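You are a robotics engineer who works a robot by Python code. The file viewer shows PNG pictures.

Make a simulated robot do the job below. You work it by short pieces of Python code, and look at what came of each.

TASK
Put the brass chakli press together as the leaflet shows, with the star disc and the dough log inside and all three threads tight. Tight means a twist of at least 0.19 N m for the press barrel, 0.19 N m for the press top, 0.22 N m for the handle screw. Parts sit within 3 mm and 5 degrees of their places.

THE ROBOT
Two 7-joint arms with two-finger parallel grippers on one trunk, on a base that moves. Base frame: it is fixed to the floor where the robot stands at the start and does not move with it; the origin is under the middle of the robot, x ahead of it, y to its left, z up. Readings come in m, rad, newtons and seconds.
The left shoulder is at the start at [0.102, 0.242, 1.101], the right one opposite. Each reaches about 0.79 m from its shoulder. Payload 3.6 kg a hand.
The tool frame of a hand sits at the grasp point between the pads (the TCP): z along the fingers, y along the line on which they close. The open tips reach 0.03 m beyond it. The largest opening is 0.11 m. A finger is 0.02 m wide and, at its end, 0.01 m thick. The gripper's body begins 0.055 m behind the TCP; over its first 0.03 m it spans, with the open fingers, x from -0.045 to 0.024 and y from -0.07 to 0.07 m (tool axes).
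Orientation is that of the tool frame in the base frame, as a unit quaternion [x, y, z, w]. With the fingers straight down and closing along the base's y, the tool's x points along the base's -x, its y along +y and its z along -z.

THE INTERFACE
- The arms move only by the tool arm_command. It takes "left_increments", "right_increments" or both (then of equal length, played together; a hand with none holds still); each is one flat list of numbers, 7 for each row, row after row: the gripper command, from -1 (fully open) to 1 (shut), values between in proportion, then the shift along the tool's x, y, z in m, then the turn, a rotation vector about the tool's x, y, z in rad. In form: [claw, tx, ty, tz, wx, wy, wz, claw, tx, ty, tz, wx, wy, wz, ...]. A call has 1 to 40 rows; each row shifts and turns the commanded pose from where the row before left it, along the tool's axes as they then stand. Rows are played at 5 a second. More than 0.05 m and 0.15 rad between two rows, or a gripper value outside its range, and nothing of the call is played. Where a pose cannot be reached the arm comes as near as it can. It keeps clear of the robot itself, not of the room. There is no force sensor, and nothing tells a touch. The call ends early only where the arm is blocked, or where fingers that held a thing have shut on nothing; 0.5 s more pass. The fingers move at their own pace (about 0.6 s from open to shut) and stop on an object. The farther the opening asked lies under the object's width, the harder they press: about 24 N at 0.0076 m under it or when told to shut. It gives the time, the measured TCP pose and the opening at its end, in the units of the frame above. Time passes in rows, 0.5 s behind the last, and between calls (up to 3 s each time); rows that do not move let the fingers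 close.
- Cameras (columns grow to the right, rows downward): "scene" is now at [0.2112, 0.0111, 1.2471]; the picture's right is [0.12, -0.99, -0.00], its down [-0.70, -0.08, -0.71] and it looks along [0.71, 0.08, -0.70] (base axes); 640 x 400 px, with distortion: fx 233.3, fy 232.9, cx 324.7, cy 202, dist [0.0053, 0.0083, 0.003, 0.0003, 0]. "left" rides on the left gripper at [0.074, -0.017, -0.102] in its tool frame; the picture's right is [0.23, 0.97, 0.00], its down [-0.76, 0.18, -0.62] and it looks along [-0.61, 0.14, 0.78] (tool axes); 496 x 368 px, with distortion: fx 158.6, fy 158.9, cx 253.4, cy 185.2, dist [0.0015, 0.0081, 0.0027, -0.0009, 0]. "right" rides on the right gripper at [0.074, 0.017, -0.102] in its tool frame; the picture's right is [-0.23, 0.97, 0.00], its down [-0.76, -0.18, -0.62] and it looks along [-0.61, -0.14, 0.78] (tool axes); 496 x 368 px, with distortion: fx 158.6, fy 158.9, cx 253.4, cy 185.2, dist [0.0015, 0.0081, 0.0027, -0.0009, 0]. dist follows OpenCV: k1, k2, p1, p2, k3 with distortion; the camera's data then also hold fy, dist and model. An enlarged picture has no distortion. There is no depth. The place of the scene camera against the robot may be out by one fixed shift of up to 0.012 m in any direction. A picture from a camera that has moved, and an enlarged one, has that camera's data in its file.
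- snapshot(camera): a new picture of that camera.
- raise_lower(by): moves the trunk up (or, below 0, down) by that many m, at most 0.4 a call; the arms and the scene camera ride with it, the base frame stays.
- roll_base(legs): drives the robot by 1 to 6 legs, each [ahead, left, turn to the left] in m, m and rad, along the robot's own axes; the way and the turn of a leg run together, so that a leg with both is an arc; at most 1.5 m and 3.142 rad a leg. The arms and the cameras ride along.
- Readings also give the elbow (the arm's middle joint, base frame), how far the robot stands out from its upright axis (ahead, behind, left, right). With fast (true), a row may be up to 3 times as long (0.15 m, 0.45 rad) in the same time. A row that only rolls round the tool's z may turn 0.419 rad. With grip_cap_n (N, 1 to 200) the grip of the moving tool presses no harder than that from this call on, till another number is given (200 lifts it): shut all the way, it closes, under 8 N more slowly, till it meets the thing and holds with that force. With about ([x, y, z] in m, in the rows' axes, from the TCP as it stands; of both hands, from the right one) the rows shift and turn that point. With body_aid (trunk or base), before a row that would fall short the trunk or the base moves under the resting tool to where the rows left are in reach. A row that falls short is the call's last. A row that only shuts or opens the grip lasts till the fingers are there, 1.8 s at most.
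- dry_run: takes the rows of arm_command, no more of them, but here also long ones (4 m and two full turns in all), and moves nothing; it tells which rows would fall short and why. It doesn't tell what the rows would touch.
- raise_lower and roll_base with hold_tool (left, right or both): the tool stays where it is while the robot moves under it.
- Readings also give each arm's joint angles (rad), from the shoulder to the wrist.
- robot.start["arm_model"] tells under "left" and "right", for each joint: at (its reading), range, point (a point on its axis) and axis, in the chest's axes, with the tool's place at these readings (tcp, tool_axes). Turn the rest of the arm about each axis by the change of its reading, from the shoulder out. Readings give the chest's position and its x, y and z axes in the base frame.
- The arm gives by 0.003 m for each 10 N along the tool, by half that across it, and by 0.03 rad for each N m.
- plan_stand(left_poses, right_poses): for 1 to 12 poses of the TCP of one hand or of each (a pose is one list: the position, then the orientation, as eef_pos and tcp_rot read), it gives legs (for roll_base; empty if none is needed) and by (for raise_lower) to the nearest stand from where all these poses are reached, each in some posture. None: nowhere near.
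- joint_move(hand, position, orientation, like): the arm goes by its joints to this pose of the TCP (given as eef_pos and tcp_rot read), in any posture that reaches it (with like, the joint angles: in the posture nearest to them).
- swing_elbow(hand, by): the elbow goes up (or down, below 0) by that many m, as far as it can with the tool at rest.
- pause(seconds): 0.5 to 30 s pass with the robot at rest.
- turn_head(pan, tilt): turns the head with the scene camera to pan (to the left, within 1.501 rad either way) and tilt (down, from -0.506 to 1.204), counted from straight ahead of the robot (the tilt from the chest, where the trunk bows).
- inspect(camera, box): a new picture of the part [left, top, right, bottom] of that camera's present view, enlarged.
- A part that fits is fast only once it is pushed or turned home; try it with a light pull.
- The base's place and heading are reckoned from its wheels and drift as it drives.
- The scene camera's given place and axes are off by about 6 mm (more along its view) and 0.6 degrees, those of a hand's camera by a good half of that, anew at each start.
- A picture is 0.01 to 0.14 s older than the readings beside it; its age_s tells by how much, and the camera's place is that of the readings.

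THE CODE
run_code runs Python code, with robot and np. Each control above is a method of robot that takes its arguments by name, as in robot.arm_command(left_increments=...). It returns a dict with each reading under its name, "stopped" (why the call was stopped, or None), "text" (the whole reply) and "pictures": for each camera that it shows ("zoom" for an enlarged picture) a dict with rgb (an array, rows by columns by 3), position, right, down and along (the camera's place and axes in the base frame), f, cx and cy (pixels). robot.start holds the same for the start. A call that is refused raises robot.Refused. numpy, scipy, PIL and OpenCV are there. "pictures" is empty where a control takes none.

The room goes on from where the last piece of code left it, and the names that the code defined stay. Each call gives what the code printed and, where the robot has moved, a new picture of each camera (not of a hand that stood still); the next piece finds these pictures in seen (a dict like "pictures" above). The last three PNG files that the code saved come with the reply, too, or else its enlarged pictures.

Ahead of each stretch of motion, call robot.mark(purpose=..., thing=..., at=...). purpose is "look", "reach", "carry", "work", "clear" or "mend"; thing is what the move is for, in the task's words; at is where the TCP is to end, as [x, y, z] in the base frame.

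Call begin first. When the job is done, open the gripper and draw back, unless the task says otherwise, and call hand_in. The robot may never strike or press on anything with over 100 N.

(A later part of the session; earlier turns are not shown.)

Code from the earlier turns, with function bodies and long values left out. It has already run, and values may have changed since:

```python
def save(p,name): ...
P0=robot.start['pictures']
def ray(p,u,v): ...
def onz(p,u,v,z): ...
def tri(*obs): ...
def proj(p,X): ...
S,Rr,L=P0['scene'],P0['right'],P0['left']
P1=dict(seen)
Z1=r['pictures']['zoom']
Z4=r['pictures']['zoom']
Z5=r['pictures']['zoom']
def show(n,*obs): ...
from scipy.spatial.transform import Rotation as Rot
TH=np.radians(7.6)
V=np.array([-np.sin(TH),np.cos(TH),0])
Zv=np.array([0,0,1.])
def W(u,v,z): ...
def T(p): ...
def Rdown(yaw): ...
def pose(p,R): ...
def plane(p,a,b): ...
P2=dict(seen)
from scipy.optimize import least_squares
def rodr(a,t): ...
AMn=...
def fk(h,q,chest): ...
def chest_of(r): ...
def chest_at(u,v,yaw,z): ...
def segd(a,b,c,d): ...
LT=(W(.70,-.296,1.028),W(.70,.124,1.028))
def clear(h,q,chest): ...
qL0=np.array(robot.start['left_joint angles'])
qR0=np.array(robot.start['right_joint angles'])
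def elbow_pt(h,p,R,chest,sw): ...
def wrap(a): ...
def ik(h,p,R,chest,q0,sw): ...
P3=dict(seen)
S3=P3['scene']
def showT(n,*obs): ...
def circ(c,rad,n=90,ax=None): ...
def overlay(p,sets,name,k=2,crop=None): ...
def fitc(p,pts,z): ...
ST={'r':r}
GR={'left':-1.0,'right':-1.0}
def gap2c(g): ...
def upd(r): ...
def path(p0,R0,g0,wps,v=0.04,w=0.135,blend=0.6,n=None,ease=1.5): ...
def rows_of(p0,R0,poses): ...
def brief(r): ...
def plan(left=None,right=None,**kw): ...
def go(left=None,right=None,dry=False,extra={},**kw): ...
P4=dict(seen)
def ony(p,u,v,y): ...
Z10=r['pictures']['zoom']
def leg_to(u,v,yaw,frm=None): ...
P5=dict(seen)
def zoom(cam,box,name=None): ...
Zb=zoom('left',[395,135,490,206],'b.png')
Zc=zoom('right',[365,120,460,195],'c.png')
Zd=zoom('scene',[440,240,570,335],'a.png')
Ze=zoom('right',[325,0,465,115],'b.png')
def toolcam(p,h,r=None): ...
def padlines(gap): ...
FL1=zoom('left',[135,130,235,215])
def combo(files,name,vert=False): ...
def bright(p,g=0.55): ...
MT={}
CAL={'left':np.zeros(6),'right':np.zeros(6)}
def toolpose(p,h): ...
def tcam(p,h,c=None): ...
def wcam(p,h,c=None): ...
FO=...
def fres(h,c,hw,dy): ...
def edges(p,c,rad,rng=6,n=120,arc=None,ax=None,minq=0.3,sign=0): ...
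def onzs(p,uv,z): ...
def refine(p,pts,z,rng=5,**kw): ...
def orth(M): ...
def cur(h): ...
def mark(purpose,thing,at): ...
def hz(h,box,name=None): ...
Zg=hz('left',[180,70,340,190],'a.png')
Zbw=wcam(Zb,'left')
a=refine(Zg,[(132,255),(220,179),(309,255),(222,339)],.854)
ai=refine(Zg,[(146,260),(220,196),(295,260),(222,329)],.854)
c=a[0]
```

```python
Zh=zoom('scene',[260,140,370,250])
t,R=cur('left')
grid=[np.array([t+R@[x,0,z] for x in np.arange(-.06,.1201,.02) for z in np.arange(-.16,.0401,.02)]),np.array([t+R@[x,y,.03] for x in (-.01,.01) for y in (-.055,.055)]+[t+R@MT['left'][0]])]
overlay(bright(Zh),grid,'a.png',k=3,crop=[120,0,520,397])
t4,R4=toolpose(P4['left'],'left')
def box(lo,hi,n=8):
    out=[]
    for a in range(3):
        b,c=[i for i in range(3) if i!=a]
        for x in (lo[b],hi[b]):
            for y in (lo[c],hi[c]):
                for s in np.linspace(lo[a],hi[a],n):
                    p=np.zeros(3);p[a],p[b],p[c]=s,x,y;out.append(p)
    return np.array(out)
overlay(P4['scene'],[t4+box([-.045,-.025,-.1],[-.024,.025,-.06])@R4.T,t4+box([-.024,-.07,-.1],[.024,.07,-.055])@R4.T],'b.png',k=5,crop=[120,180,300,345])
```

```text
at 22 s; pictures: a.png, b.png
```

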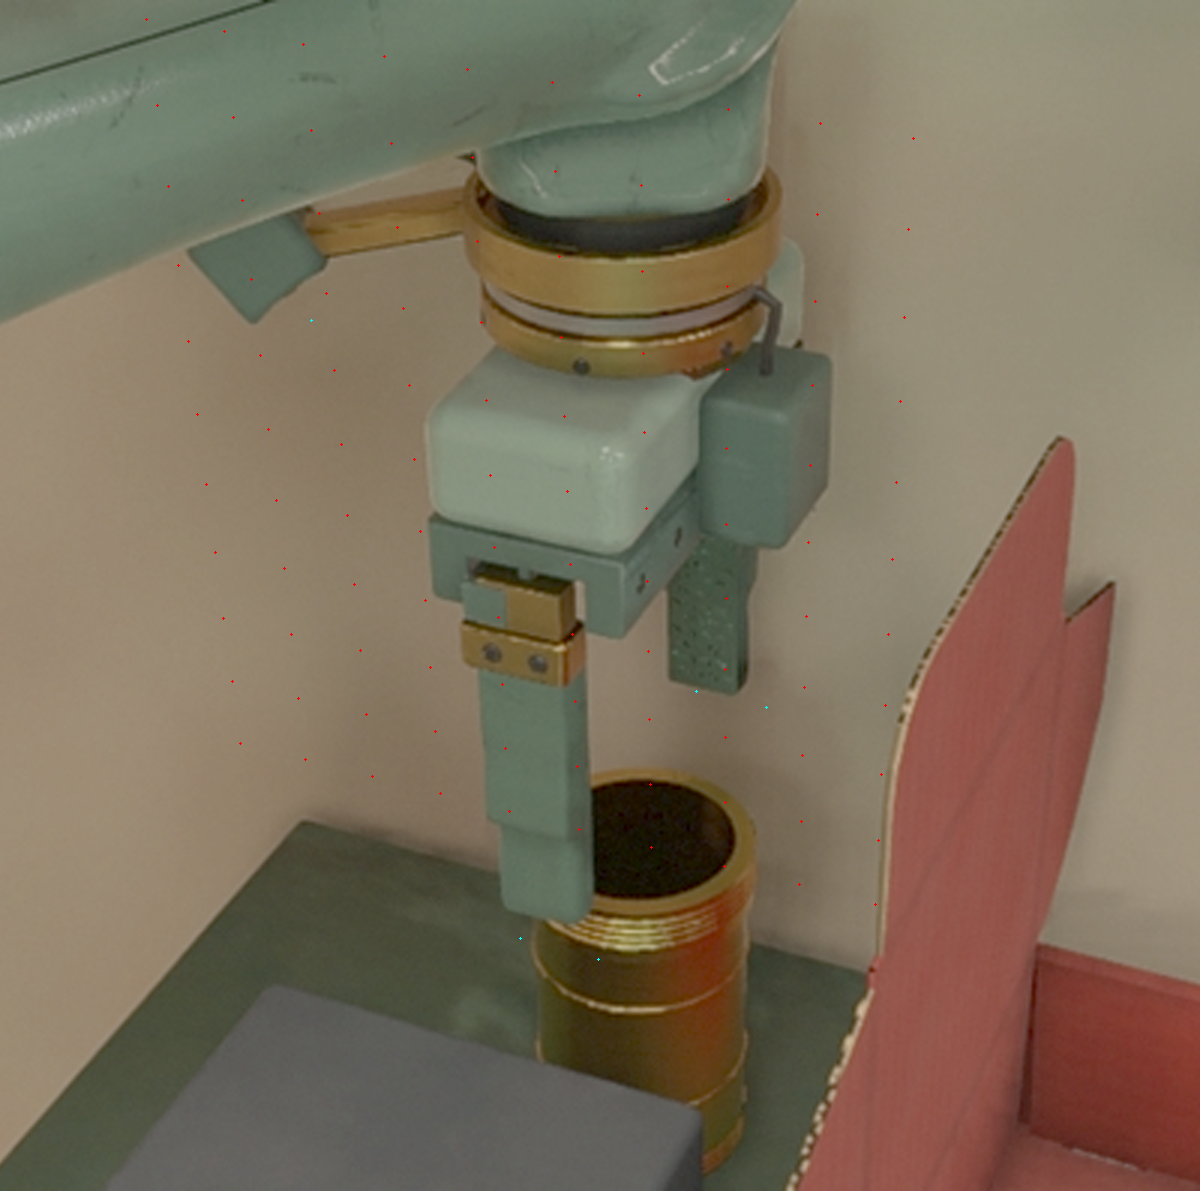

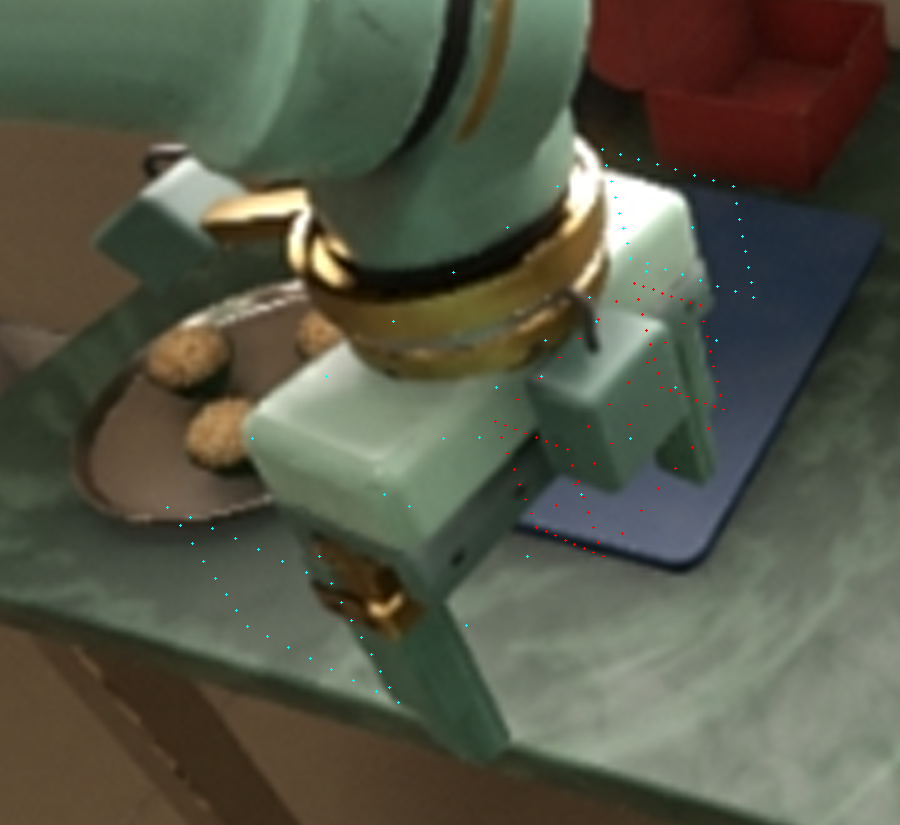

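```python
pb=W(.8845,.511,.867)
mark('reach','press barrel',pb)
r=go(left=[(pb+[0,0,.02],Rdown(-np.pi/2),gap2c(0.08)),(pb,None,gap2c(0.074))],v=0.02)
Zg=hz('left',[180,100,330,225],'a.png')
```

```text
t 23.7 stopped None base [0.1757, 0.295, 0.122] chest [0.2593, 0.3105, 1.105]
left uvz [0.8834 0.5112 0.867 ] z [-0.0013  0.0015 -1.    ] x [0.001  1.     0.0015] gap 0.0756 
   q [1.689, 0.442, -1.473, 0.913, 2.056, -1.876, -0.494] elbow [0.6166 0.6205 1.0699]
right uvz [0.5819 0.0698 1.1084] z [-0.0019  0.0035 -1.    ] x [0.4357 0.9001 0.0023] gap 0.0839 
   q [2.285, 0.887, -1.381, 2.159, -1.845, 2.328, -0.609] elbow [ 0.5028 -0.1935  1.205 ]
at 24 s; pictures: scene, left, a.png
```

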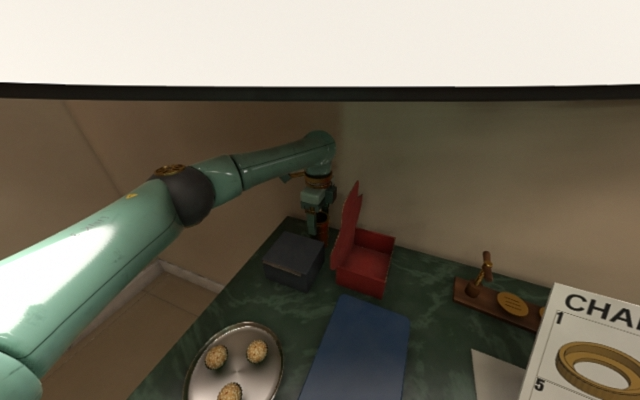

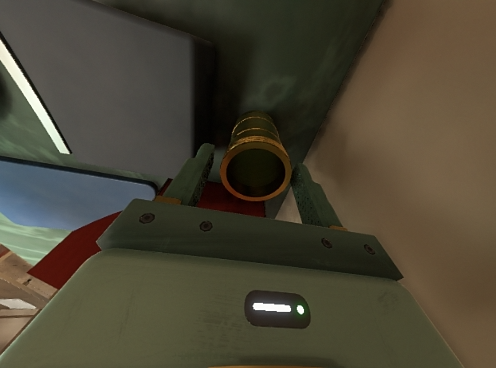

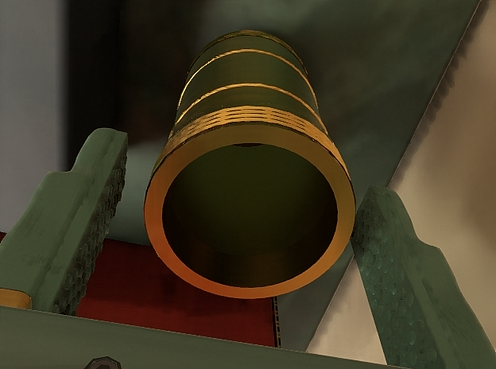

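```python
for z in (.856,.858,.86):
    a=refine(Zg,[(144,210),(245,123),(355,210),(250,298)],z);ai=refine(Zg,[(162,215),(248,143),(337,212),(250,287)],z)
    t,R=Zg['tool'];print(z,T(a[0]),round(a[1],4),a[3],T(ai[0]),round(ai[1],4),'tool',R.T@(ai[0]-t))
print(T(t))
```

```text
0.856 [0.8838 0.5094 0.856 ] 0.0308 (109, 119, 0.15) [0.884 0.509 0.856] 0.0254 tool [-0.0019  0.0012  0.0121]
0.858 [0.8835 0.5107 0.858 ] 0.0302 (109, 119, 0.14) [0.8836 0.5103 0.858 ] 0.025 tool [-0.0006  0.0008  0.0101]
0.86 [0.8831 0.5121 0.86  ] 0.0297 (109, 119, 0.14) [0.8833 0.5117 0.86  ] 0.0245 tool [0.0008 0.0005 0.0081]
[0.8828 0.5109 0.8681]
at 24 s; pictures: none, as the robot has not moved
```

```python
def grip(h,g,**kw):
    r=upd(robot.arm_command(**{h+'_increments':[float(g),0,0,0,0,0,0]},**kw));GR[h]=g;print('grip',h,r[h+'_finger_gap'],r['stopped']);return r
r=grip('left',1.0)
Zg2=hz('left',[180,100,330,225],'a.png')
if r['left_finger_gap']>0.05:
    mark('carry','press barrel',W(.882,.513,.968))
    r=go(left=[(W(.882,.513,.968),Rdown(-np.pi/2))],v=0.035)
    Zg3=hz('left',[180,100,330,225],'b.png')
    Zh2=zoom('scene',[260,140,380,260],'c.png')
```

```text
grip left 0.0591 None
t 26.1 stopped None base [0.1757, 0.295, 0.122] chest [0.2595, 0.3111, 1.1043]
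left uvz [0.8832 0.515  0.9678] z [ 0.003   0.0026 -1.    ] x [0.001  1.     0.0026] gap 0.0591 
   q [1.88, 0.449, -1.492, 0.915, 2.265, -2.094, -0.379] elbow [0.6136 0.621  1.1226]
right uvz [0.5818 0.0698 1.1078] z [-0.0019  0.0035 -1.    ] x [0.4357 0.9001 0.0023] gap 0.0839 
   q [2.286, 0.887, -1.381, 2.159, -1.845, 2.33, -0.609] elbow [ 0.5028 -0.1935  1.205 ]
at 26 s; pictures: scene, left, a.png, b.png, c.png
```

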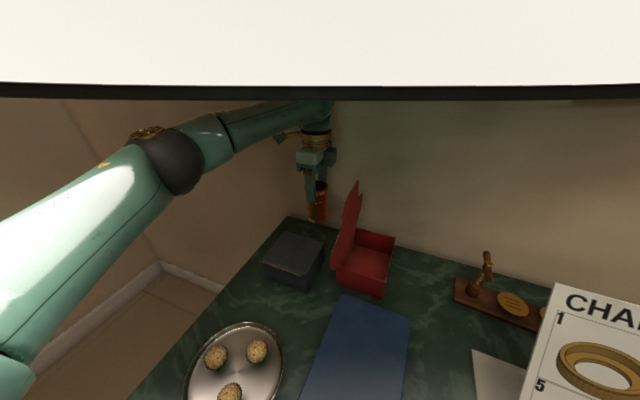

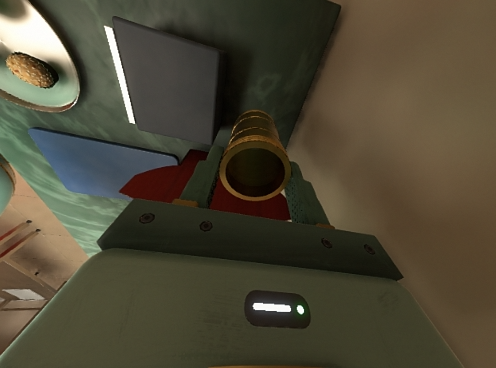

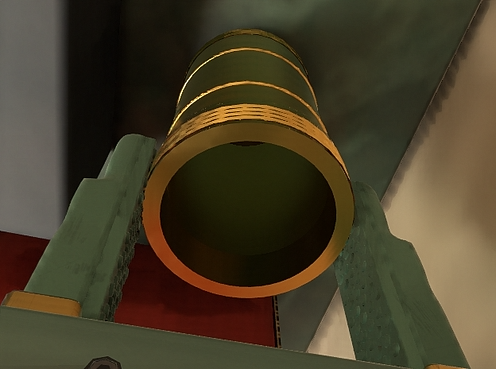

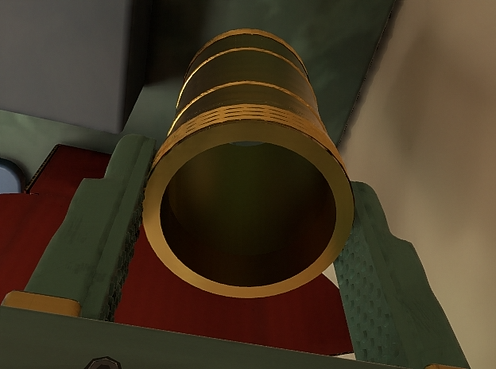

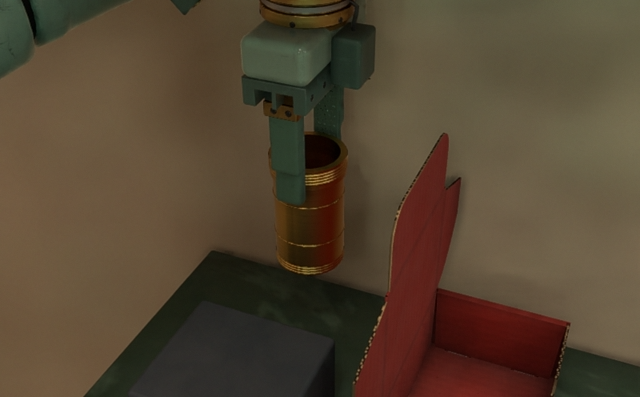

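```python
Rt=rodr(V,-np.radians(25))@Rdown(-np.pi/2)
mark('carry','press barrel',W(.595,.50,.945))
r=go(left=[(W(.80,.525,.967),Rt),(W(.635,.53,.964),Rt),(W(.595,.50,.945),Rdown(-np.pi/2))],v=0.035,w=0.11)
Zg4=hz('left',[180,100,330,225],'a.png')
Zew=wcam(Ze,'right')
for z in (.782,.787,.792):
    a=refine(Zew,[(188,190),(225,125),(262,110),(287,145),(250,210),(212,225)],z);b=refine(Zew,[(165,55),(185,10),(200,95),(250,62),(273,10)],z)
    c=refine(wcam(Z10,'left'),[(187,285),(230,243),(285,228),(310,240),(270,285),(210,299)],z);d=refine(Zd,[(290,240),(320,217),(380,240),(415,290),(385,314),(320,288)],z)
    print(z,'star',T(a[0]),round(a[1],4),'slot',T(b[0]),round(b[1],4),T(c[0]),round(c[1],4),T(d[0]),round(d[1],4))
```

```text
t 29.7 stopped None base [0.1757, 0.295, 0.122] chest [0.2589, 0.311, 1.1049]
left uvz [0.5944 0.4994 0.945 ] z [ 0.0011 -0.0043 -1.    ] x [-0.0018  1.     -0.0043] gap 0.0591 
   q [1.946, 1.068, -1.583, 2.384, 2.332, -1.943, 0.393] elbow [0.4962 0.7715 1.1231]
right uvz [0.5815 0.0697 1.1079] z [-0.0019  0.0035 -1.    ] x [0.4357 0.9001 0.0023] gap 0.0839 
   q [2.285, 0.887, -1.381, 2.159, -1.845, 2.328, -0.609] elbow [ 0.5028 -0.1935  1.205 ]
0.782 star [ 0.851  -0.0403  0.782 ] 0.0281 slot [0.8578 0.035  0.782 ] 0.028 [0.8623 0.0419 0.782 ] 0.0279 [0.8664 0.0427 0.782 ] 0.0281
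0.787 star [ 0.8484 -0.0384  0.787 ] 0.0277 slot [0.8551 0.0361 0.787 ] 0.0277 [0.8533 0.0462 0.787 ] 0.0274 [0.8618 0.0455 0.787 ] 0.0278
0.792 star [ 0.8458 -0.0364  0.792 ] 0.0274 slot [0.8524 0.0372 0.792 ] 0.0273 [0.8443 0.0506 0.792 ] 0.0269 [0.8573 0.0483 0.792 ] 0.0275
at 30 s; pictures: scene, left, a.png
```

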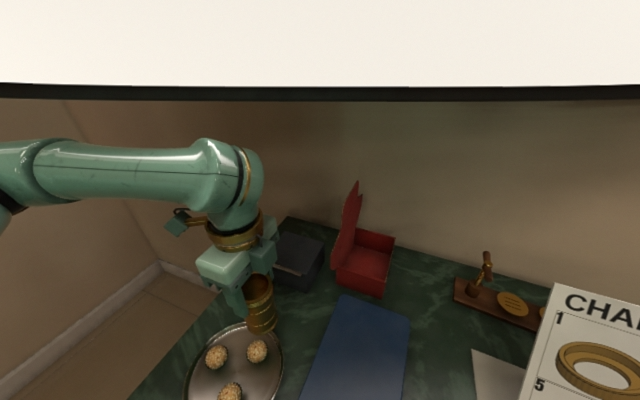

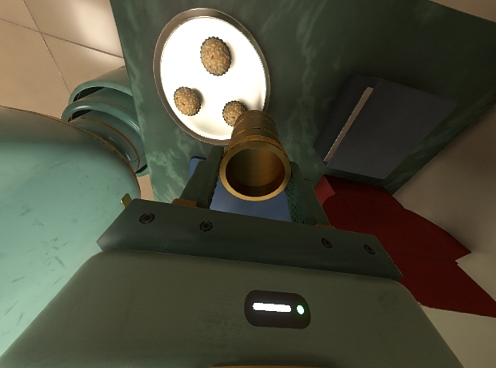

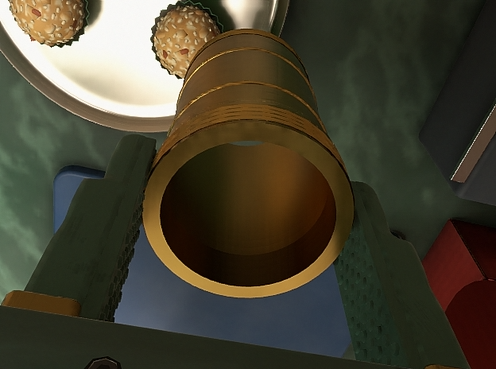

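```python
def swivel(h,r=None):
    r=r or ST['r'];p,R,pts=fk(h,r[h+'_joint angles'],chest_of(r));sh,el,wr=pts[1],pts[3],pts[5]
    n=(wr-sh)/np.linalg.norm(wr-sh);up=Zv-n*n[2];up/=np.linalg.norm(up);side=np.cross(up,n)*(1 if h=='left' else -1)
    return float(np.arctan2((el-sh)@up,(el-sh)@side))
print([swivel(h,robot.start) for h in ('left','right')],[swivel(h) for h in ('left','right')])
showT('leaf TL',(Zd,517,175),(Zew,25,2),(S3,331,164))
showT('leaf TR',(wcam(P5['right'],'right'),403,227),(S3,542,189),(Z4,288,289),(Z1,35,147))
tg=W(.85,-.038,.808)
for bv,yaw in ((0.1,0.5),(0.0,0.5),(-0.08,0.5),(0.0,0.7),(0.1,0.7),(-0.08,0.7)):
  for cz in (1.105,1.2,1.28):
    ch=chest_at(.22,bv,yaw,cz);o=[]
    for sw in (0,0.3,0.6,0.8):
        s=ik('right',tg,Rdown(-np.pi/2),ch,qR0,sw)
        if s: o.append((sw,float(clear('right',s[0],ch)['leaf']),round(float(s[2]),2)))
    print(bv,yaw,cz,o)
```

```text
[0.07358554252217563, 0.0332361376610452] [0.011270285040349937, -0.031242760961219296]
leaf TL [0.693  0.1256 1.0287] [0.0043 0.0054 0.0029]
leaf TR [ 0.7072 -0.297   1.0113] [0.0205 0.0118 0.0051 0.0085]
0.1 0.5 1.105 [(0, 0.009, -0.69), (0.3, 0.055, 0.49), (0.6, 0.086, -0.05), (0.8, 0.099, -0.28)]
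0.1 0.5 1.2 [(0, 0.038, -0.94), (0.3, 0.072, 0.76), (0.6, 0.096, 0.25), (0.8, 0.106, -0.01)]
0.1 0.5 1.28 [(0, 0.057, 0.6), (0.3, 0.078, 0.88), (0.6, 0.095, 0.45), (0.8, 0.103, 0.2)]
0.0 0.5 1.105 [(0, 0.019, 0.6), (0.3, 0.07, 0.56), (0.6, 0.098, 0.14), (0.8, 0.107, -0.08)]
0.0 0.5 1.2 [(0, 0.05, 0.58), (0.3, 0.082, 0.68), (0.6, 0.103, 0.29), (0.8, 0.11, 0.06)]
0.0 0.5 1.28 [(0, 0.064, 0.64), (0.3, 0.083, 0.75), (0.6, 0.096, 0.4), (0.8, 0.102, 0.18)]
-0.08 0.5 1.105 [(0, 0.023, 0.62), (0.3, 0.071, 0.61), (0.6, 0.101, 0.25), (0.8, 0.107, 0.04)]
-0.08 0.5 1.2 [(0, 0.056, 0.63), (0.3, 0.084, 0.65), (0.6, 0.1, 0.32), (0.8, 0.106, 0.11)]
-0.08 0.5 1.28 [(0, 0.064, 0.69), (0.3, 0.076, 0.69), (0.6, 0.085, 0.38), (0.8, 0.089, 0.18)]
0.0 0.7 1.105 [(0, 0.019, 0.56), (0.3, 0.077, 0.4), (0.6, 0.106, -0.19), (0.8, 0.115, -0.39)]
0.0 0.7 1.2 [(0, 0.054, 0.52), (0.3, 0.092, 0.8), (0.6, 0.114, 0.21), (0.8, 0.122, -0.07)]
0.0 0.7 1.28 [(0, 0.071, 0.55), (0.3, 0.096, 0.83), (0.6, 0.112, 0.45), (0.8, 0.118, 0.17)]
0.1 0.7 1.105 [(0, 0.007, -0.36), (0.3, 0.055, 0.67), (0.6, 0.088, 0.67), (0.8, 0.103, -0.33)]
0.1 0.7 1.2 [(0, 0.037, -1.71), (0.3, 0.075, -1.06), (0.6, 0.101, -0.08), (0.8, 0.113, 0.14)]
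0.1 0.7 1.28 [(0, 0.058, 0.52), (0.3, 0.085, 0.79), (0.6, 0.104, 0.6), (0.8, 0.114, 0.23)]
-0.08 0.7 1.105 [(0, 0.026, 0.58), (0.3, 0.076, 0.53), (0.6, 0.115, 0.06), (0.8, 0.12, -0.17)]
-0.08 0.7 1.2 [(0, 0.066, 0.56), (0.3, 0.1, 0.7), (0.6, 0.118, 0.26), (0.8, 0.123, 0.02)]
-0.08 0.7 1.28 [(0, 0.077, 0.6), (0.3, 0.098, 0.79), (0.6, 0.111, 0.41), (0.8, 0.116, 0.17)]
at 30 s; pictures: none, as the robot has not moved
```

```python
for cz in (1.105,1.16,1.21):
  o=[]
  for bv in (-0.1,-0.15,-0.2,-0.25,-0.3):
    for yaw in (0.6,0.75,0.9,1.05):
        ch=chest_at(.22,bv,yaw,cz);cl=[]
        for sw in (0,0.35):
            e=elbow_pt('right',tg,Rdown(0),ch,sw)
            if e is not None: cl.append(round(float(min(segd(e[1],e[2],*LT),segd(e[0],e[1],*LT))),3))
        if cl: o.append((cl,bv,yaw,T(e[1]).round(2),round(float(np.linalg.norm(e[2]-e[0])),3)))
  o.sort(key=lambda x:-x[0][0]);print(cz)
  for x in o[:9]: print('  ',x)
```

```text
1.105
   ([0.044, 0.075], -0.3, 0.9, array([ 0.78, -0.3 ,  1.1 ]), 0.512)
   ([0.042, 0.078], -0.3, 1.05, array([ 0.79, -0.3 ,  1.11]), 0.482)
   ([0.038, 0.073], -0.25, 0.75, array([ 0.77, -0.3 ,  1.1 ]), 0.514)
   ([0.038, 0.078], -0.25, 0.9, array([ 0.79, -0.3 ,  1.11]), 0.481)
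   ([0.037, 0.066], -0.3, 0.75, array([ 0.75, -0.29,  1.09]), 0.546)
   ([0.035, 0.081], -0.25, 1.05, array([ 0.79, -0.3 ,  1.11]), 0.454)
   ([0.033, 0.077], -0.2, 0.75, array([ 0.77, -0.3 ,  1.11]), 0.484)
   ([0.033, 0.081], -0.2, 0.9, array([ 0.79, -0.3 ,  1.11]), 0.454)
   ([0.032, 0.083], -0.2, 1.05, array([ 0.79, -0.29,  1.12]), 0.429)
1.16
   ([0.066, 0.105], -0.3, 1.05, array([ 0.78, -0.29,  1.13]), 0.508)
   ([0.064, 0.11], -0.25, 1.05, array([ 0.79, -0.29,  1.13]), 0.48)
   ([0.062, 0.105], -0.25, 0.9, array([ 0.77, -0.29,  1.13]), 0.507)
   ([0.062, 0.097], -0.3, 0.9, array([ 0.76, -0.29,  1.12]), 0.538)
   ([0.061, 0.109], -0.2, 0.9, array([ 0.78, -0.28,  1.13]), 0.481)
   ([0.061, 0.113], -0.2, 1.05, array([ 0.78, -0.28,  1.14]), 0.455)
   ([0.058, 0.112], -0.15, 0.9, array([ 0.77, -0.28,  1.13]), 0.457)
   ([0.058, 0.114], -0.15, 1.05, array([ 0.77, -0.28,  1.14]), 0.435)
   ([0.058, 0.103], -0.2, 0.75, array([ 0.76, -0.28,  1.12]), 0.511)
1.21
   ([0.086, 0.121], -0.25, 1.05, array([ 0.78, -0.27,  1.15]), 0.508)
   ([0.085, 0.123], -0.2, 1.05, array([ 0.78, -0.27,  1.15]), 0.484)
   ([0.085, 0.114], -0.3, 1.05, array([ 0.77, -0.28,  1.14]), 0.536)
   ([0.083, 0.116], -0.2, 0.9, array([ 0.77, -0.27,  1.15]), 0.509)
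   ([0.082, 0.11], -0.25, 0.9, array([ 0.76, -0.27,  1.14]), 0.536)
   ([0.081, 0.117], -0.15, 0.9, array([ 0.77, -0.27,  1.15]), 0.487)
   ([0.081, 0.12], -0.15, 1.05, array([ 0.77, -0.27,  1.15]), 0.464)
   ([0.076, 0.108], -0.15, 0.75, array([ 0.75, -0.27,  1.15]), 0.514)
   ([0.075, 0.102], -0.2, 0.75, array([ 0.74, -0.27,  1.14]), 0.539)
at 30 s; pictures: none, as the robot has not moved
```

```python
mark('reach','star disc',W(.616,0,1.21))
lg=leg_to(0.21,-0.135,0.8);print(lg)
r=upd(robot.roll_base(legs=[lg]));brief(r);print(T(list(r['robot x, y, heading'][:2])+[0]))
if r['stopped'] is None:
    r=upd(robot.raise_lower(by=0.11))
    r=upd(robot.turn_head(pan=-0.95,tilt=0.65));brief(r)
```

```text
[-0.16275634781979192, -0.38226000615869354, 0.810645023151569]
t 32.8 stopped None base [0.2218, -0.1073, 0.903] chest [0.2725, -0.0398, 1.1034]
left uvz [0.3161 0.2925 0.9443] z [ 0.0027 -0.0036 -1.    ] x [-0.7078  0.7064 -0.0044] gap 0.0591 
   q [1.948, 1.068, -1.583, 2.384, 2.332, -1.943, 0.391] elbow [0.0514 0.4176 1.1263]
right uvz [ 0.6097 -0.0212  1.1087] z [-0.0031  0.0025 -1.    ] x [-0.3291  0.9443  0.0034] gap 0.0839 
   q [2.285, 0.887, -1.381, 2.159, -1.845, 2.328, -0.609] elbow [ 0.7404 -0.2609  1.2061]
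[ 0.2057 -0.1357  0.    ]
t 36.5 stopped None base [0.2217, -0.107, 0.903] chest [0.2479, -0.0709, 1.2139]
left uvz [0.3171 0.2923 1.0556] z [ 0.0072  0.0009 -1.    ] x [-0.7051  0.7091 -0.0044] gap 0.0591 
   q [1.822, 1.014, -1.593, 2.244, 2.304, -1.941, 0.305] elbow [0.0438 0.3939 1.2377]
right uvz [ 0.6088 -0.0215  1.2186] z [-0.0034  0.0053 -1.    ] x [-0.3265  0.9452  0.0062] gap 0.0839 
   q [2.199, 0.853, -1.484, 2.04, -1.881, 2.285, -0.695] elbow [ 0.7075 -0.279   1.3262]
at 37 s; pictures: scene, right, left
```

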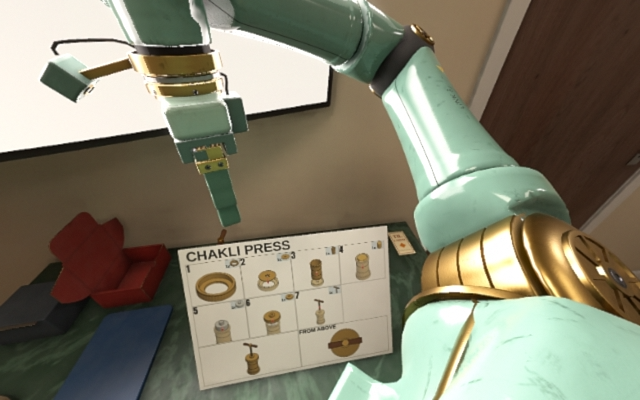

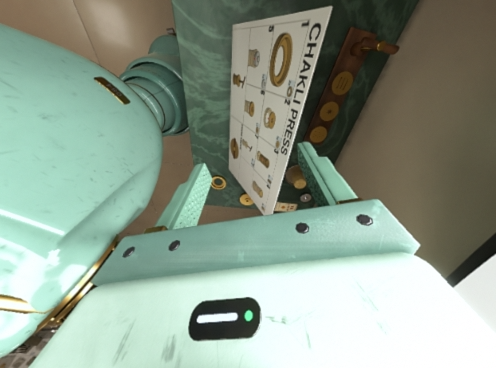

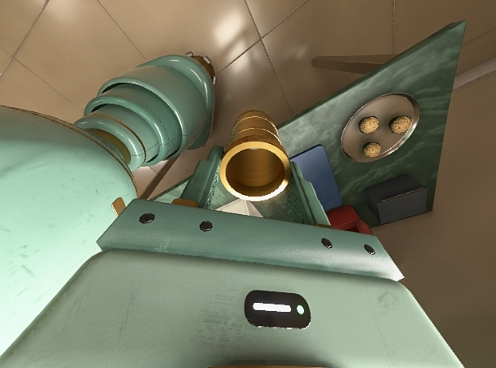

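```python
P6=dict(seen);R6=wcam(P6['right'],'right')
print('leaf TL',T(onz(R6,332,6,1.028)),T(onz(P6['scene'],177,249,1.028)),'TR',T(onz(P6['scene'],388,226,1.028)),T(onz(R6,273,214,1.028)))
print('star',T(onz(R6,329,111,.784)),'panel',T(onz(P6['scene'],331,105,1.21)),T(onz(P6['scene'],0,161,1.21)))
print(swivel('right'))
Zi=hz('right',[295,20,415,150],'a.png')
```

```text
leaf TL [0.6941 0.1148 1.028 ] [0.7015 0.1209 1.028 ] TR [ 0.6905 -0.3029  1.028 ] [ 0.6894 -0.2616  1.028 ]
star [ 0.8504 -0.0429  0.784 ] panel [ 0.9621 -0.2298  1.21  ] [0.7428 0.2993 1.21  ]
0.013020247316359975
at 37 s; pictures: a.png
```

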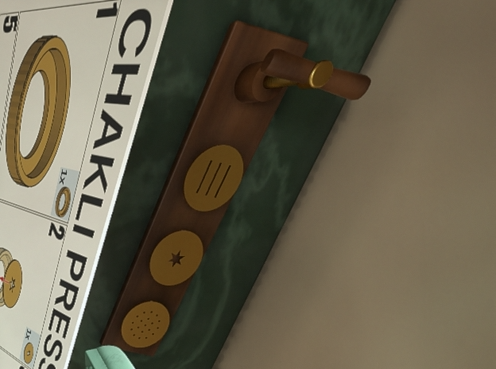

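```python
Rd=Rdown(-np.pi/2-0.07)
a=dict(right=[(W(.68,-.07,1.12),Rdown(-np.radians(80))),(W(.805,-.10,1.095),Rd),(W(.812,-.075,.96),Rd),(W(.849,-.043,.865),Rd,gap2c(.078))])
d=go(dry=True,**a)
if 'every row' in d['text']:
    mark('reach','star disc',W(.849,-.043,.865))
    r=go(**a);print(swivel('right'),clear('right',r['right_joint angles'],chest_of(r)))
    Zj=hz('right',[190,80,310,170],'a.png')
```

```text
15 rows every row is in reach
t 40.6 stopped None base [0.2217, -0.107, 0.903] chest [0.2492, -0.0697, 1.2138]
left uvz [0.3174 0.2926 1.0553] z [ 0.0027 -0.0036 -1.    ] x [-0.7065  0.7077 -0.0044] gap 0.0591 
   q [1.826, 1.014, -1.592, 2.241, 2.313, -1.941, 0.3] elbow [0.0415 0.393  1.2344]
right uvz [ 0.8484 -0.0421  0.8641] z [-0.0018 -0.0041 -1.    ] x [ 0.0689  0.9976 -0.0042] gap 0.078 
   q [1.466, 0.916, -1.724, 1.337, -2.047, 1.44, -0.698] elbow [ 0.7274 -0.2831  1.1594]
0.1901129380595215 {'leaf': np.float64(0.118), 'panel': np.float64(0.158), 'el': array([ 0.728, -0.283,  1.159])}
at 41 s; pictures: scene, right, a.png
```

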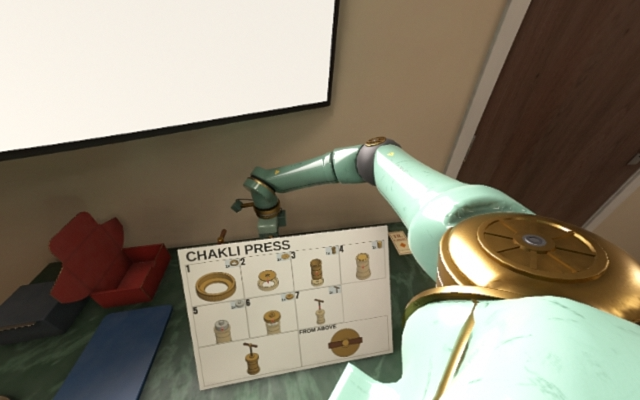

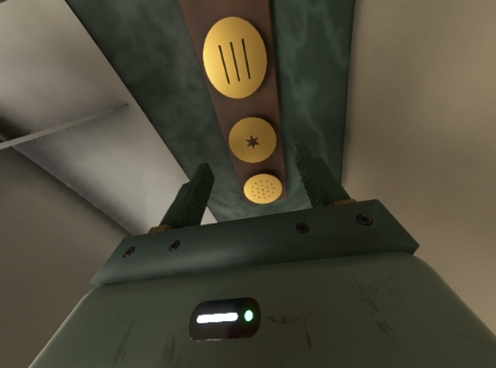

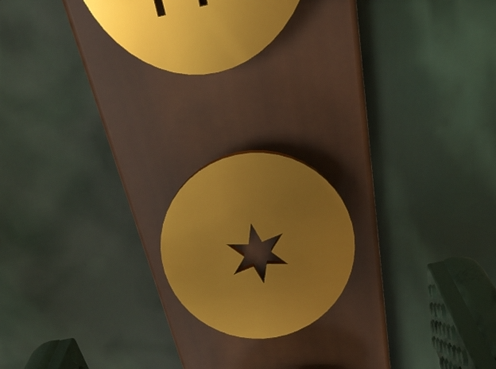

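```python
Zj2=hz('right',[170,5,300,105],'a.png')
for z in (.78,.784,.788):
    a=refine(Zj,[(161,245),(257,153),(355,245),(257,339)],z);b=refine(Zi,[(150,262),(180,231),(203,255),(172,285)],z,rng=4)
    c=refine(Zi,[(185,185),(220,145),(243,170),(207,211)],z,rng=4)
    pts=proj(Zj2,circ(onz(wcam(seen['right'],'right'),236,61,z),.028*(0.962-z)/(0.962-.784),6));d=refine(Zj2,pts,z,rng=14)
    print(z,'star',T(a[0]),round(a[1],4),a[3],T(b[0]),round(b[1],4),'slot',T(d[0]),round(d[1],4),d[3],T(c[0]),round(c[1],4))
q=wcam(Z10,'left');c=refine(q,[(187,285),(230,243),(285,228),(310,240),(270,285),(210,299)],.784)
overlay(bright(q),[circ(c[0],c[1]),circ(c[0]-[0,0,.003],c[1]),circ(c[0]-[0,0,.012],.015)],'b.png',k=6,crop=[160,190,330,320])
print('rack top',T(onz(q,364,70,.77)),T(onz(q,343,62,.762)),T(onz(q,364,70,.772)))
```

```text
0.78 star [ 0.8487 -0.0452  0.78  ] 0.0286 (120, 120, 0.07) [ 0.8524 -0.0468  0.78  ] 0.0281 slot [0.8564 0.0316 0.78  ] 0.0285 (120, 120, 0.05) [0.8599 0.0285 0.78  ] 0.028
0.784 star [ 0.8492 -0.0436  0.784 ] 0.028 (120, 120, 0.06) [ 0.8505 -0.0461  0.784 ] 0.0279 slot [0.8568 0.0315 0.784 ] 0.0279 (120, 120, 0.05) [0.858  0.0287 0.784 ] 0.0278
0.788 star [ 0.8497 -0.042   0.788 ] 0.0273 (120, 120, 0.06) [ 0.8487 -0.0454  0.788 ] 0.0277 slot [0.8571 0.0315 0.788 ] 0.0273 (120, 120, 0.05) [0.8561 0.0289 0.788 ] 0.0276
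rack top [0.8308 0.1559 0.77  ] [0.8296 0.1555 0.762 ] [0.8275 0.1567 0.772 ]
at 41 s; pictures: a.png, b.png
```

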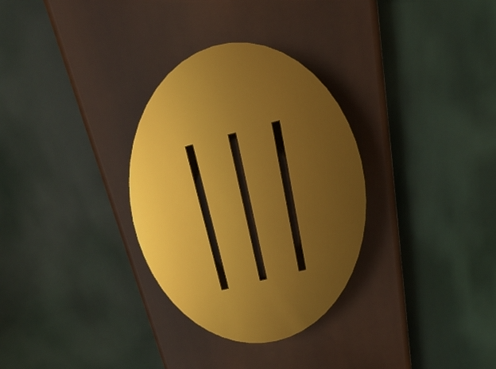

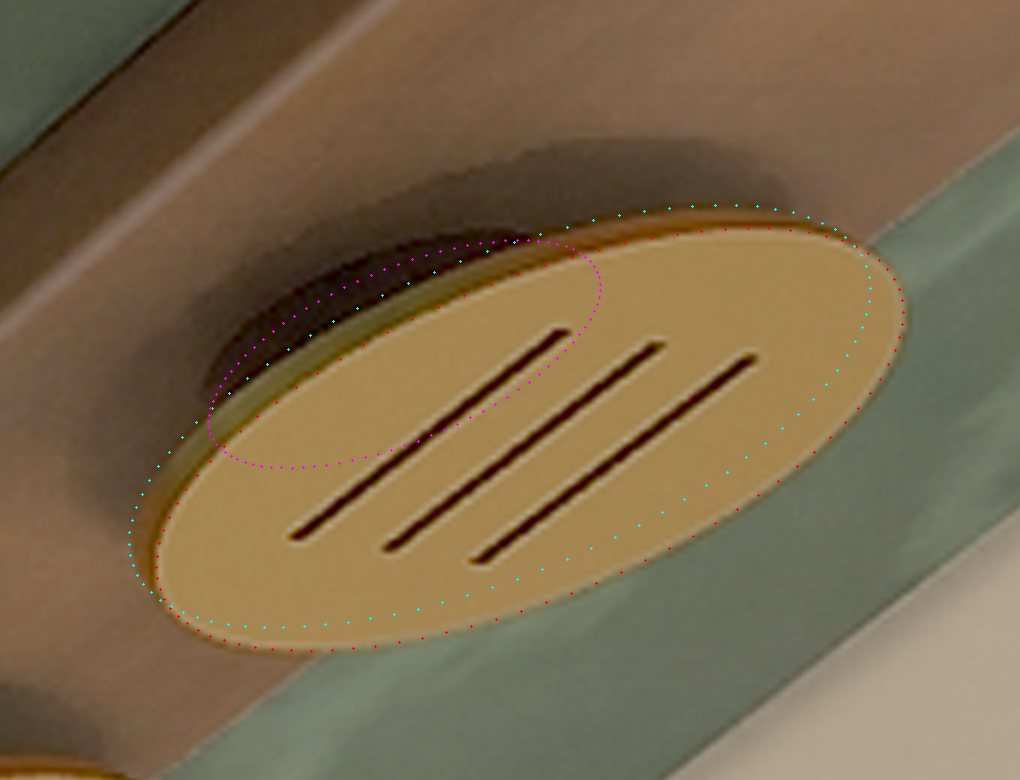

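```python
pd=W(.8493,-.0432,.8098)
mark('reach','star disc',pd)
r=go(right=[(pd,Rd,gap2c(.07))],v=0.022)
Zk=hz('right',[195,110,320,205],'a.png')
t,R=Zk['tool']
for z in (.782,.784,.786,.788):
    a=refine(Zj,[(161,245),(257,153),(355,245),(257,339)],z)
    b=refine(Zk,proj(Zk,circ(W(.8493,-.0432,.785),.0278,6)),z,rng=12)
    print(z,T(a[0]),round(a[1],5),T(b[0]),round(b[1],5),b[3],'tool',R.T@(b[0]-t))
print(clear('right',r['right_joint angles'],chest_of(r)))
```

```text
t 42.5 stopped None base [0.2217, -0.107, 0.903] chest [0.2492, -0.0697, 1.2138]
left uvz [0.3174 0.2926 1.0553] z [ 0.0027 -0.0036 -1.    ] x [-0.7065  0.7077 -0.0044] gap 0.0591 
   q [1.826, 1.014, -1.592, 2.241, 2.313, -1.941, 0.3] elbow [0.0415 0.393  1.2344]
right uvz [ 0.8487 -0.0471  0.8101] z [-0.0021 -0.0069 -1.    ] x [ 0.0717  0.9974 -0.007 ] gap 0.071 
   q [1.349, 0.859, -1.712, 1.223, -2.028, 1.323, -0.698] elbow [ 0.7197 -0.2712  1.1294]
0.782 [ 0.8489 -0.0444  0.782 ] 0.02827 [ 0.8485 -0.0456  0.782 ] 0.02842 (120, 120, 0.06) tool [ 0.0008 -0.0008  0.029 ]
0.784 [ 0.8492 -0.0436  0.784 ] 0.02796 [ 0.8489 -0.0445  0.784 ] 0.02797 (120, 120, 0.06) tool [ 0.002  -0.0005  0.027 ]
0.786 [ 0.8495 -0.0428  0.786 ] 0.02764 [ 0.8493 -0.0434  0.786 ] 0.02752 (120, 120, 0.06) tool [ 0.0031 -0.0002  0.025 ]
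0.788 [ 0.8497 -0.042   0.788 ] 0.02733 [ 0.8497 -0.0422  0.788 ] 0.02707 (120, 120, 0.06) tool [0.0042 0.0001 0.023 ]
{'leaf': np.float64(0.088), 'panel': np.float64(0.201), 'el': array([ 0.723, -0.271,  1.131])}
at 42 s; pictures: scene, right, a.png
```

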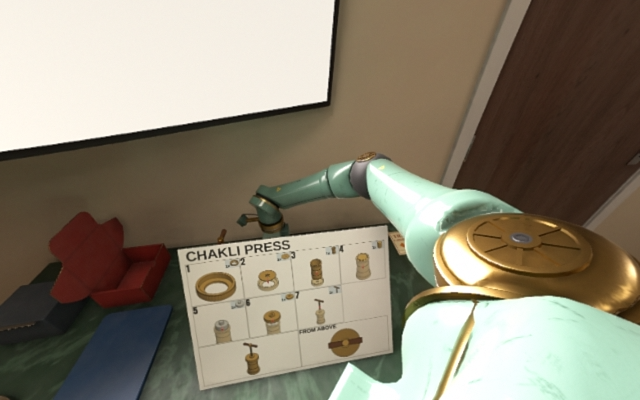

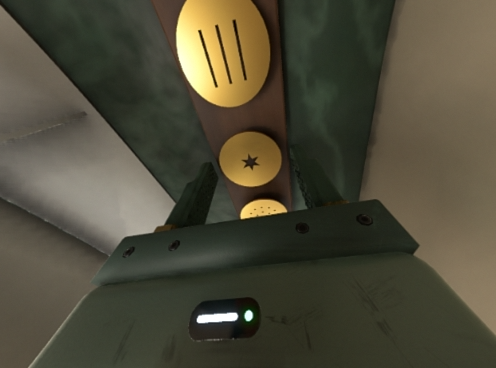

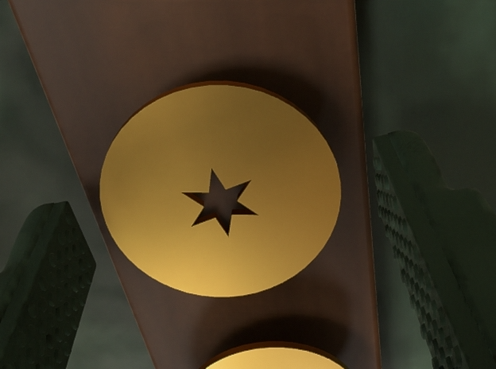

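```python
def rows(h,rr,**kw):
    r=upd(robot.arm_command(**{h+'_increments':[float(a) for x in rr for a in x]},**kw));GR[h]=rr[-1][0];brief(r);return r
g=GR['right']
r=rows('right',[[g,.002,0,.002,0,0,0],[g,0,0,0,0,0,0],[1,0,0,0,0,0,0]],grip_cap_n=14)
def inhand(h,box,c,rad,name=None,rng=12,**kw):
    z=zoom(h,box,name);q=tcam(z,h)
    return refine(q,proj(q,circ(c,rad,6)),c[2],rng=rng,**kw),q
b,q=inhand('right',[195,110,320,205],[0,0,.0245],.0279,'a.png');print(b[0],b[1],b[3])
if 0.05<r['right_finger_gap']<0.058:
    mark('carry','star disc',W(.812,-.075,.96))
    r=go(right=[(W(.849,-.044,.85),Rd),(W(.812,-.075,.96),Rd)],v=0.035)
    b,q=inhand('right',[195,110,320,205],[0,0,.0245],.0279,'b.png');print(b[0],b[1],b[3])
```

```text
t 44.0 stopped None base [0.2217, -0.107, 0.903] chest [0.2493, -0.0696, 1.2138]
left uvz [0.3175 0.2926 1.0553] z [ 0.0027 -0.0036 -1.    ] x [-0.7065  0.7077 -0.0044] gap 0.0591 
   q [1.826, 1.014, -1.592, 2.241, 2.313, -1.941, 0.3] elbow [0.0415 0.393  1.2344]
right uvz [ 0.8496 -0.0449  0.8103] z [-0.0015 -0.0013 -1.    ] x [ 0.0661  0.9978 -0.0014] gap 0.0546 
   q [1.346, 0.853, -1.709, 1.216, -2.025, 1.318, -0.705] elbow [ 0.7216 -0.2682  1.1262]
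[ 0.0007 -0.0003  0.0245] 0.027801190956862485 (114, 114, 0.09)
t 45.8 stopped None base [0.2217, -0.107, 0.903] chest [0.2492, -0.0698, 1.2138]
left uvz [0.3174 0.2925 1.0553] z [ 0.0027 -0.0036 -1.    ] x [-0.7065  0.7077 -0.0044] gap 0.0591 
   q [1.824, 1.014, -1.592, 2.241, 2.313, -1.941, 0.3] elbow [0.0415 0.393  1.2344]
right uvz [ 0.8118 -0.0756  0.9595] z [ 0.  0. -1.] x [0.0732 0.9973 0.    ] gap 0.0545 
   q [1.66, 1.133, -1.714, 1.714, -2.121, 1.676, -0.648] elbow [ 0.7201 -0.3478  1.1992]
[ 0.0007 -0.0002  0.0245] 0.02779935311677747 (102, 106, 0.11)
at 46 s; pictures: scene, right, a.png, b.png
```

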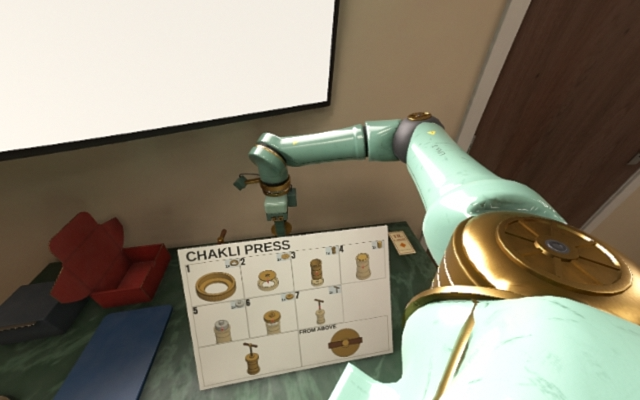

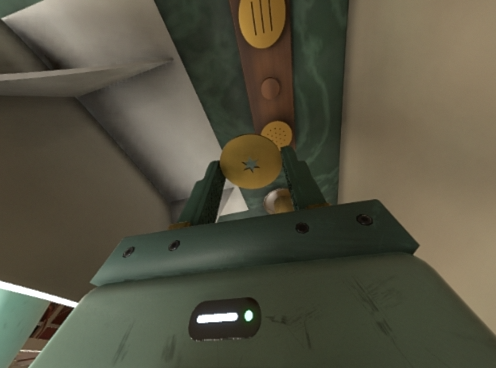

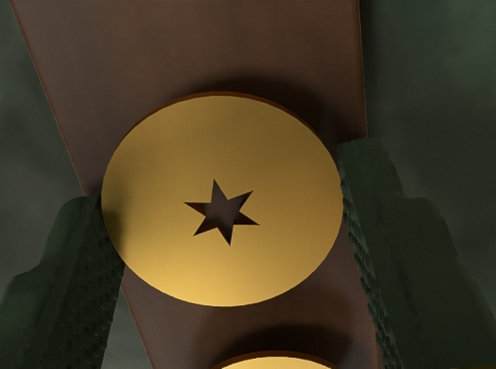

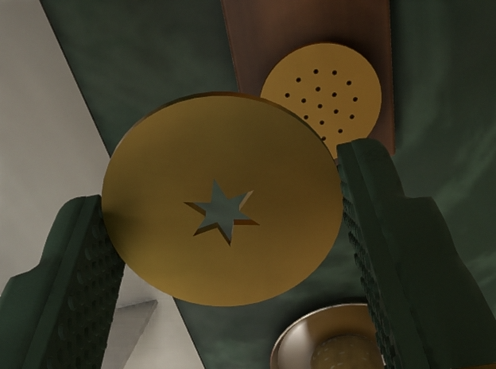

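```python
print([onz(P4['left'],*uv,.08)[:2] for uv in [(187,60),(205,65),(215,88)]],[onz(P4['right'],*uv,.08)[:2] for uv in [(158,23),(183,33),(229,98),(226,120)]])
print('leg R',[T(onz(P2['scene'],*uv,0)) for uv in [(383,222),(388,226)]],[T(onz(S,*uv,0)) for uv in [(423,354),(424,362),(433,362)]],[T(onz(Z5,*uv,0)) for uv in [(82,302),(93,297),(97,310)]])
Zcw=wcam(Zc,'right')
for z in (.83,.84,.85):
    a=refine(Zcw,[(203,212),(225,172),(270,157),(293,177),(270,211),(228,227)],z);print('dough',T(a[0]),a[1],T(onz(R6,300,183,z)))
for z in (.775,.78):
    a=refine(Zcw,[(298,235),(325,195),(370,179),(392,193),(365,230),(315,246)],z);print('piston',T(a[0]),a[1])
tgs=dict(pist=W(.905,-.405,.805),dough=W(.825,-.285,.86),top=W(.645,-.45,.795))
ring=W(.51,-.372,0);leg=W(.4586,-.479,0)
out=[]
for cz in (1.05,1.105,1.16,1.21):
  for bu in np.arange(.08,.225,.01):
    for bv in np.arange(-.6,-.15,.02):
      for yaw in np.arange(-.1,1.0,.05):
        ch=chest_at(bu,bv,yaw,cz);sr=ch[0]+ch[1]@AMn['right']['pt'][1];sl=ch[0]+ch[1]@AMn['left']['pt'][1]
        Rz=rodr(Zv,TH+yaw);lr=Rz.T@(leg-W(bu,bv,0));rr=Rz.T@(ring-W(bu,bv,0))
        lc=np.linalg.norm(np.maximum(np.abs(lr[:2])-[.15,.16],0))-.075-.03
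        far=max(np.linalg.norm(p+[0,0,.19]-sr) for p in tgs.values())
        near=min(np.linalg.norm(ring+[0,0,z]-sr) for z in (1.0,1.07,1.15))
        out.append((min(.592-far,near-.25,lc-.01,rr[0]-(.33-.25*(cz-1.105))),cz,bu,bv,yaw,far,near,lc,rr[0],rr[1]))
out=np.array(out)
for cz in (1.05,1.105,1.16,1.21):
    o=out[out[:,1]==cz];print(o[np.argsort(-o[:,0])[:3]].round(3))
```

```text
[array([0.0395, 0.2446]), array([0.1237, 0.245 ]), array([0.1781, 0.1592])] [array([0.1287, 0.2651]), array([0.1969, 0.1686]), array([ 0.1768, -0.1907]), array([ 0.0674, -0.2752])]
leg R [array([ 0.4815, -0.475 ,  0.    ]), array([ 0.4487, -0.5029,  0.    ])] [array([ 0.4813, -0.4688,  0.    ]), array([ 0.4513, -0.4635,  0.    ]), array([ 0.4511, -0.5035,  0.    ])] [array([ 0.4454, -0.506 ,  0.    ]), array([ 0.4452, -0.4719,  0.    ]), array([ 0.4784, -0.4756,  0.    ])]
dough [ 0.8237 -0.2963  0.83  ] 0.021075343239069698 [ 0.8193 -0.2941  0.83  ]
dough [ 0.8186 -0.2851  0.84  ] 0.020517240452744497 [ 0.8149 -0.2869  0.84  ]
dough [ 0.8134 -0.2739  0.85  ] 0.01995910562803403 [ 0.8105 -0.2798  0.85  ]
piston [ 0.8971 -0.4131  0.775 ] 0.02460096250459817
piston [ 0.894  -0.4068  0.78  ] 0.02431610441144216
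[[ 0.025  1.05   0.14  -0.6    0.9    0.567  0.309  0.039  0.409 -0.148]
 [ 0.024  1.05   0.13  -0.6    0.95   0.568  0.299  0.039  0.406 -0.176]
 [ 0.023  1.05   0.12  -0.58   0.95   0.569  0.285  0.036  0.396 -0.196]]
[[ 0.016  1.105  0.17  -0.6    0.85   0.57   0.324  0.026  0.396 -0.105]
 [ 0.016  1.105  0.18  -0.6    0.8    0.574  0.335  0.026  0.393 -0.078]
 [ 0.015  1.105  0.16  -0.6    0.9    0.568  0.314  0.025  0.396 -0.132]]
[[ 0.008  1.16   0.17  -0.6    0.9    0.584  0.321  0.019  0.39  -0.125]
 [ 0.008  1.16   0.16  -0.6    0.95   0.583  0.312  0.018  0.389 -0.152]
 [ 0.007  1.16   0.18  -0.6    0.85   0.585  0.331  0.02   0.389 -0.097]]
[[-0.003  1.21   0.19  -0.6    0.9    0.593  0.331  0.007  0.378 -0.109]
 [-0.003  1.21   0.2   -0.6    0.85   0.595  0.341  0.007  0.376 -0.082]
 [-0.005  1.21   0.18  -0.6    0.95   0.592  0.321  0.005  0.377 -0.136]]
at 46 s; pictures: none, as the robot has not moved
```

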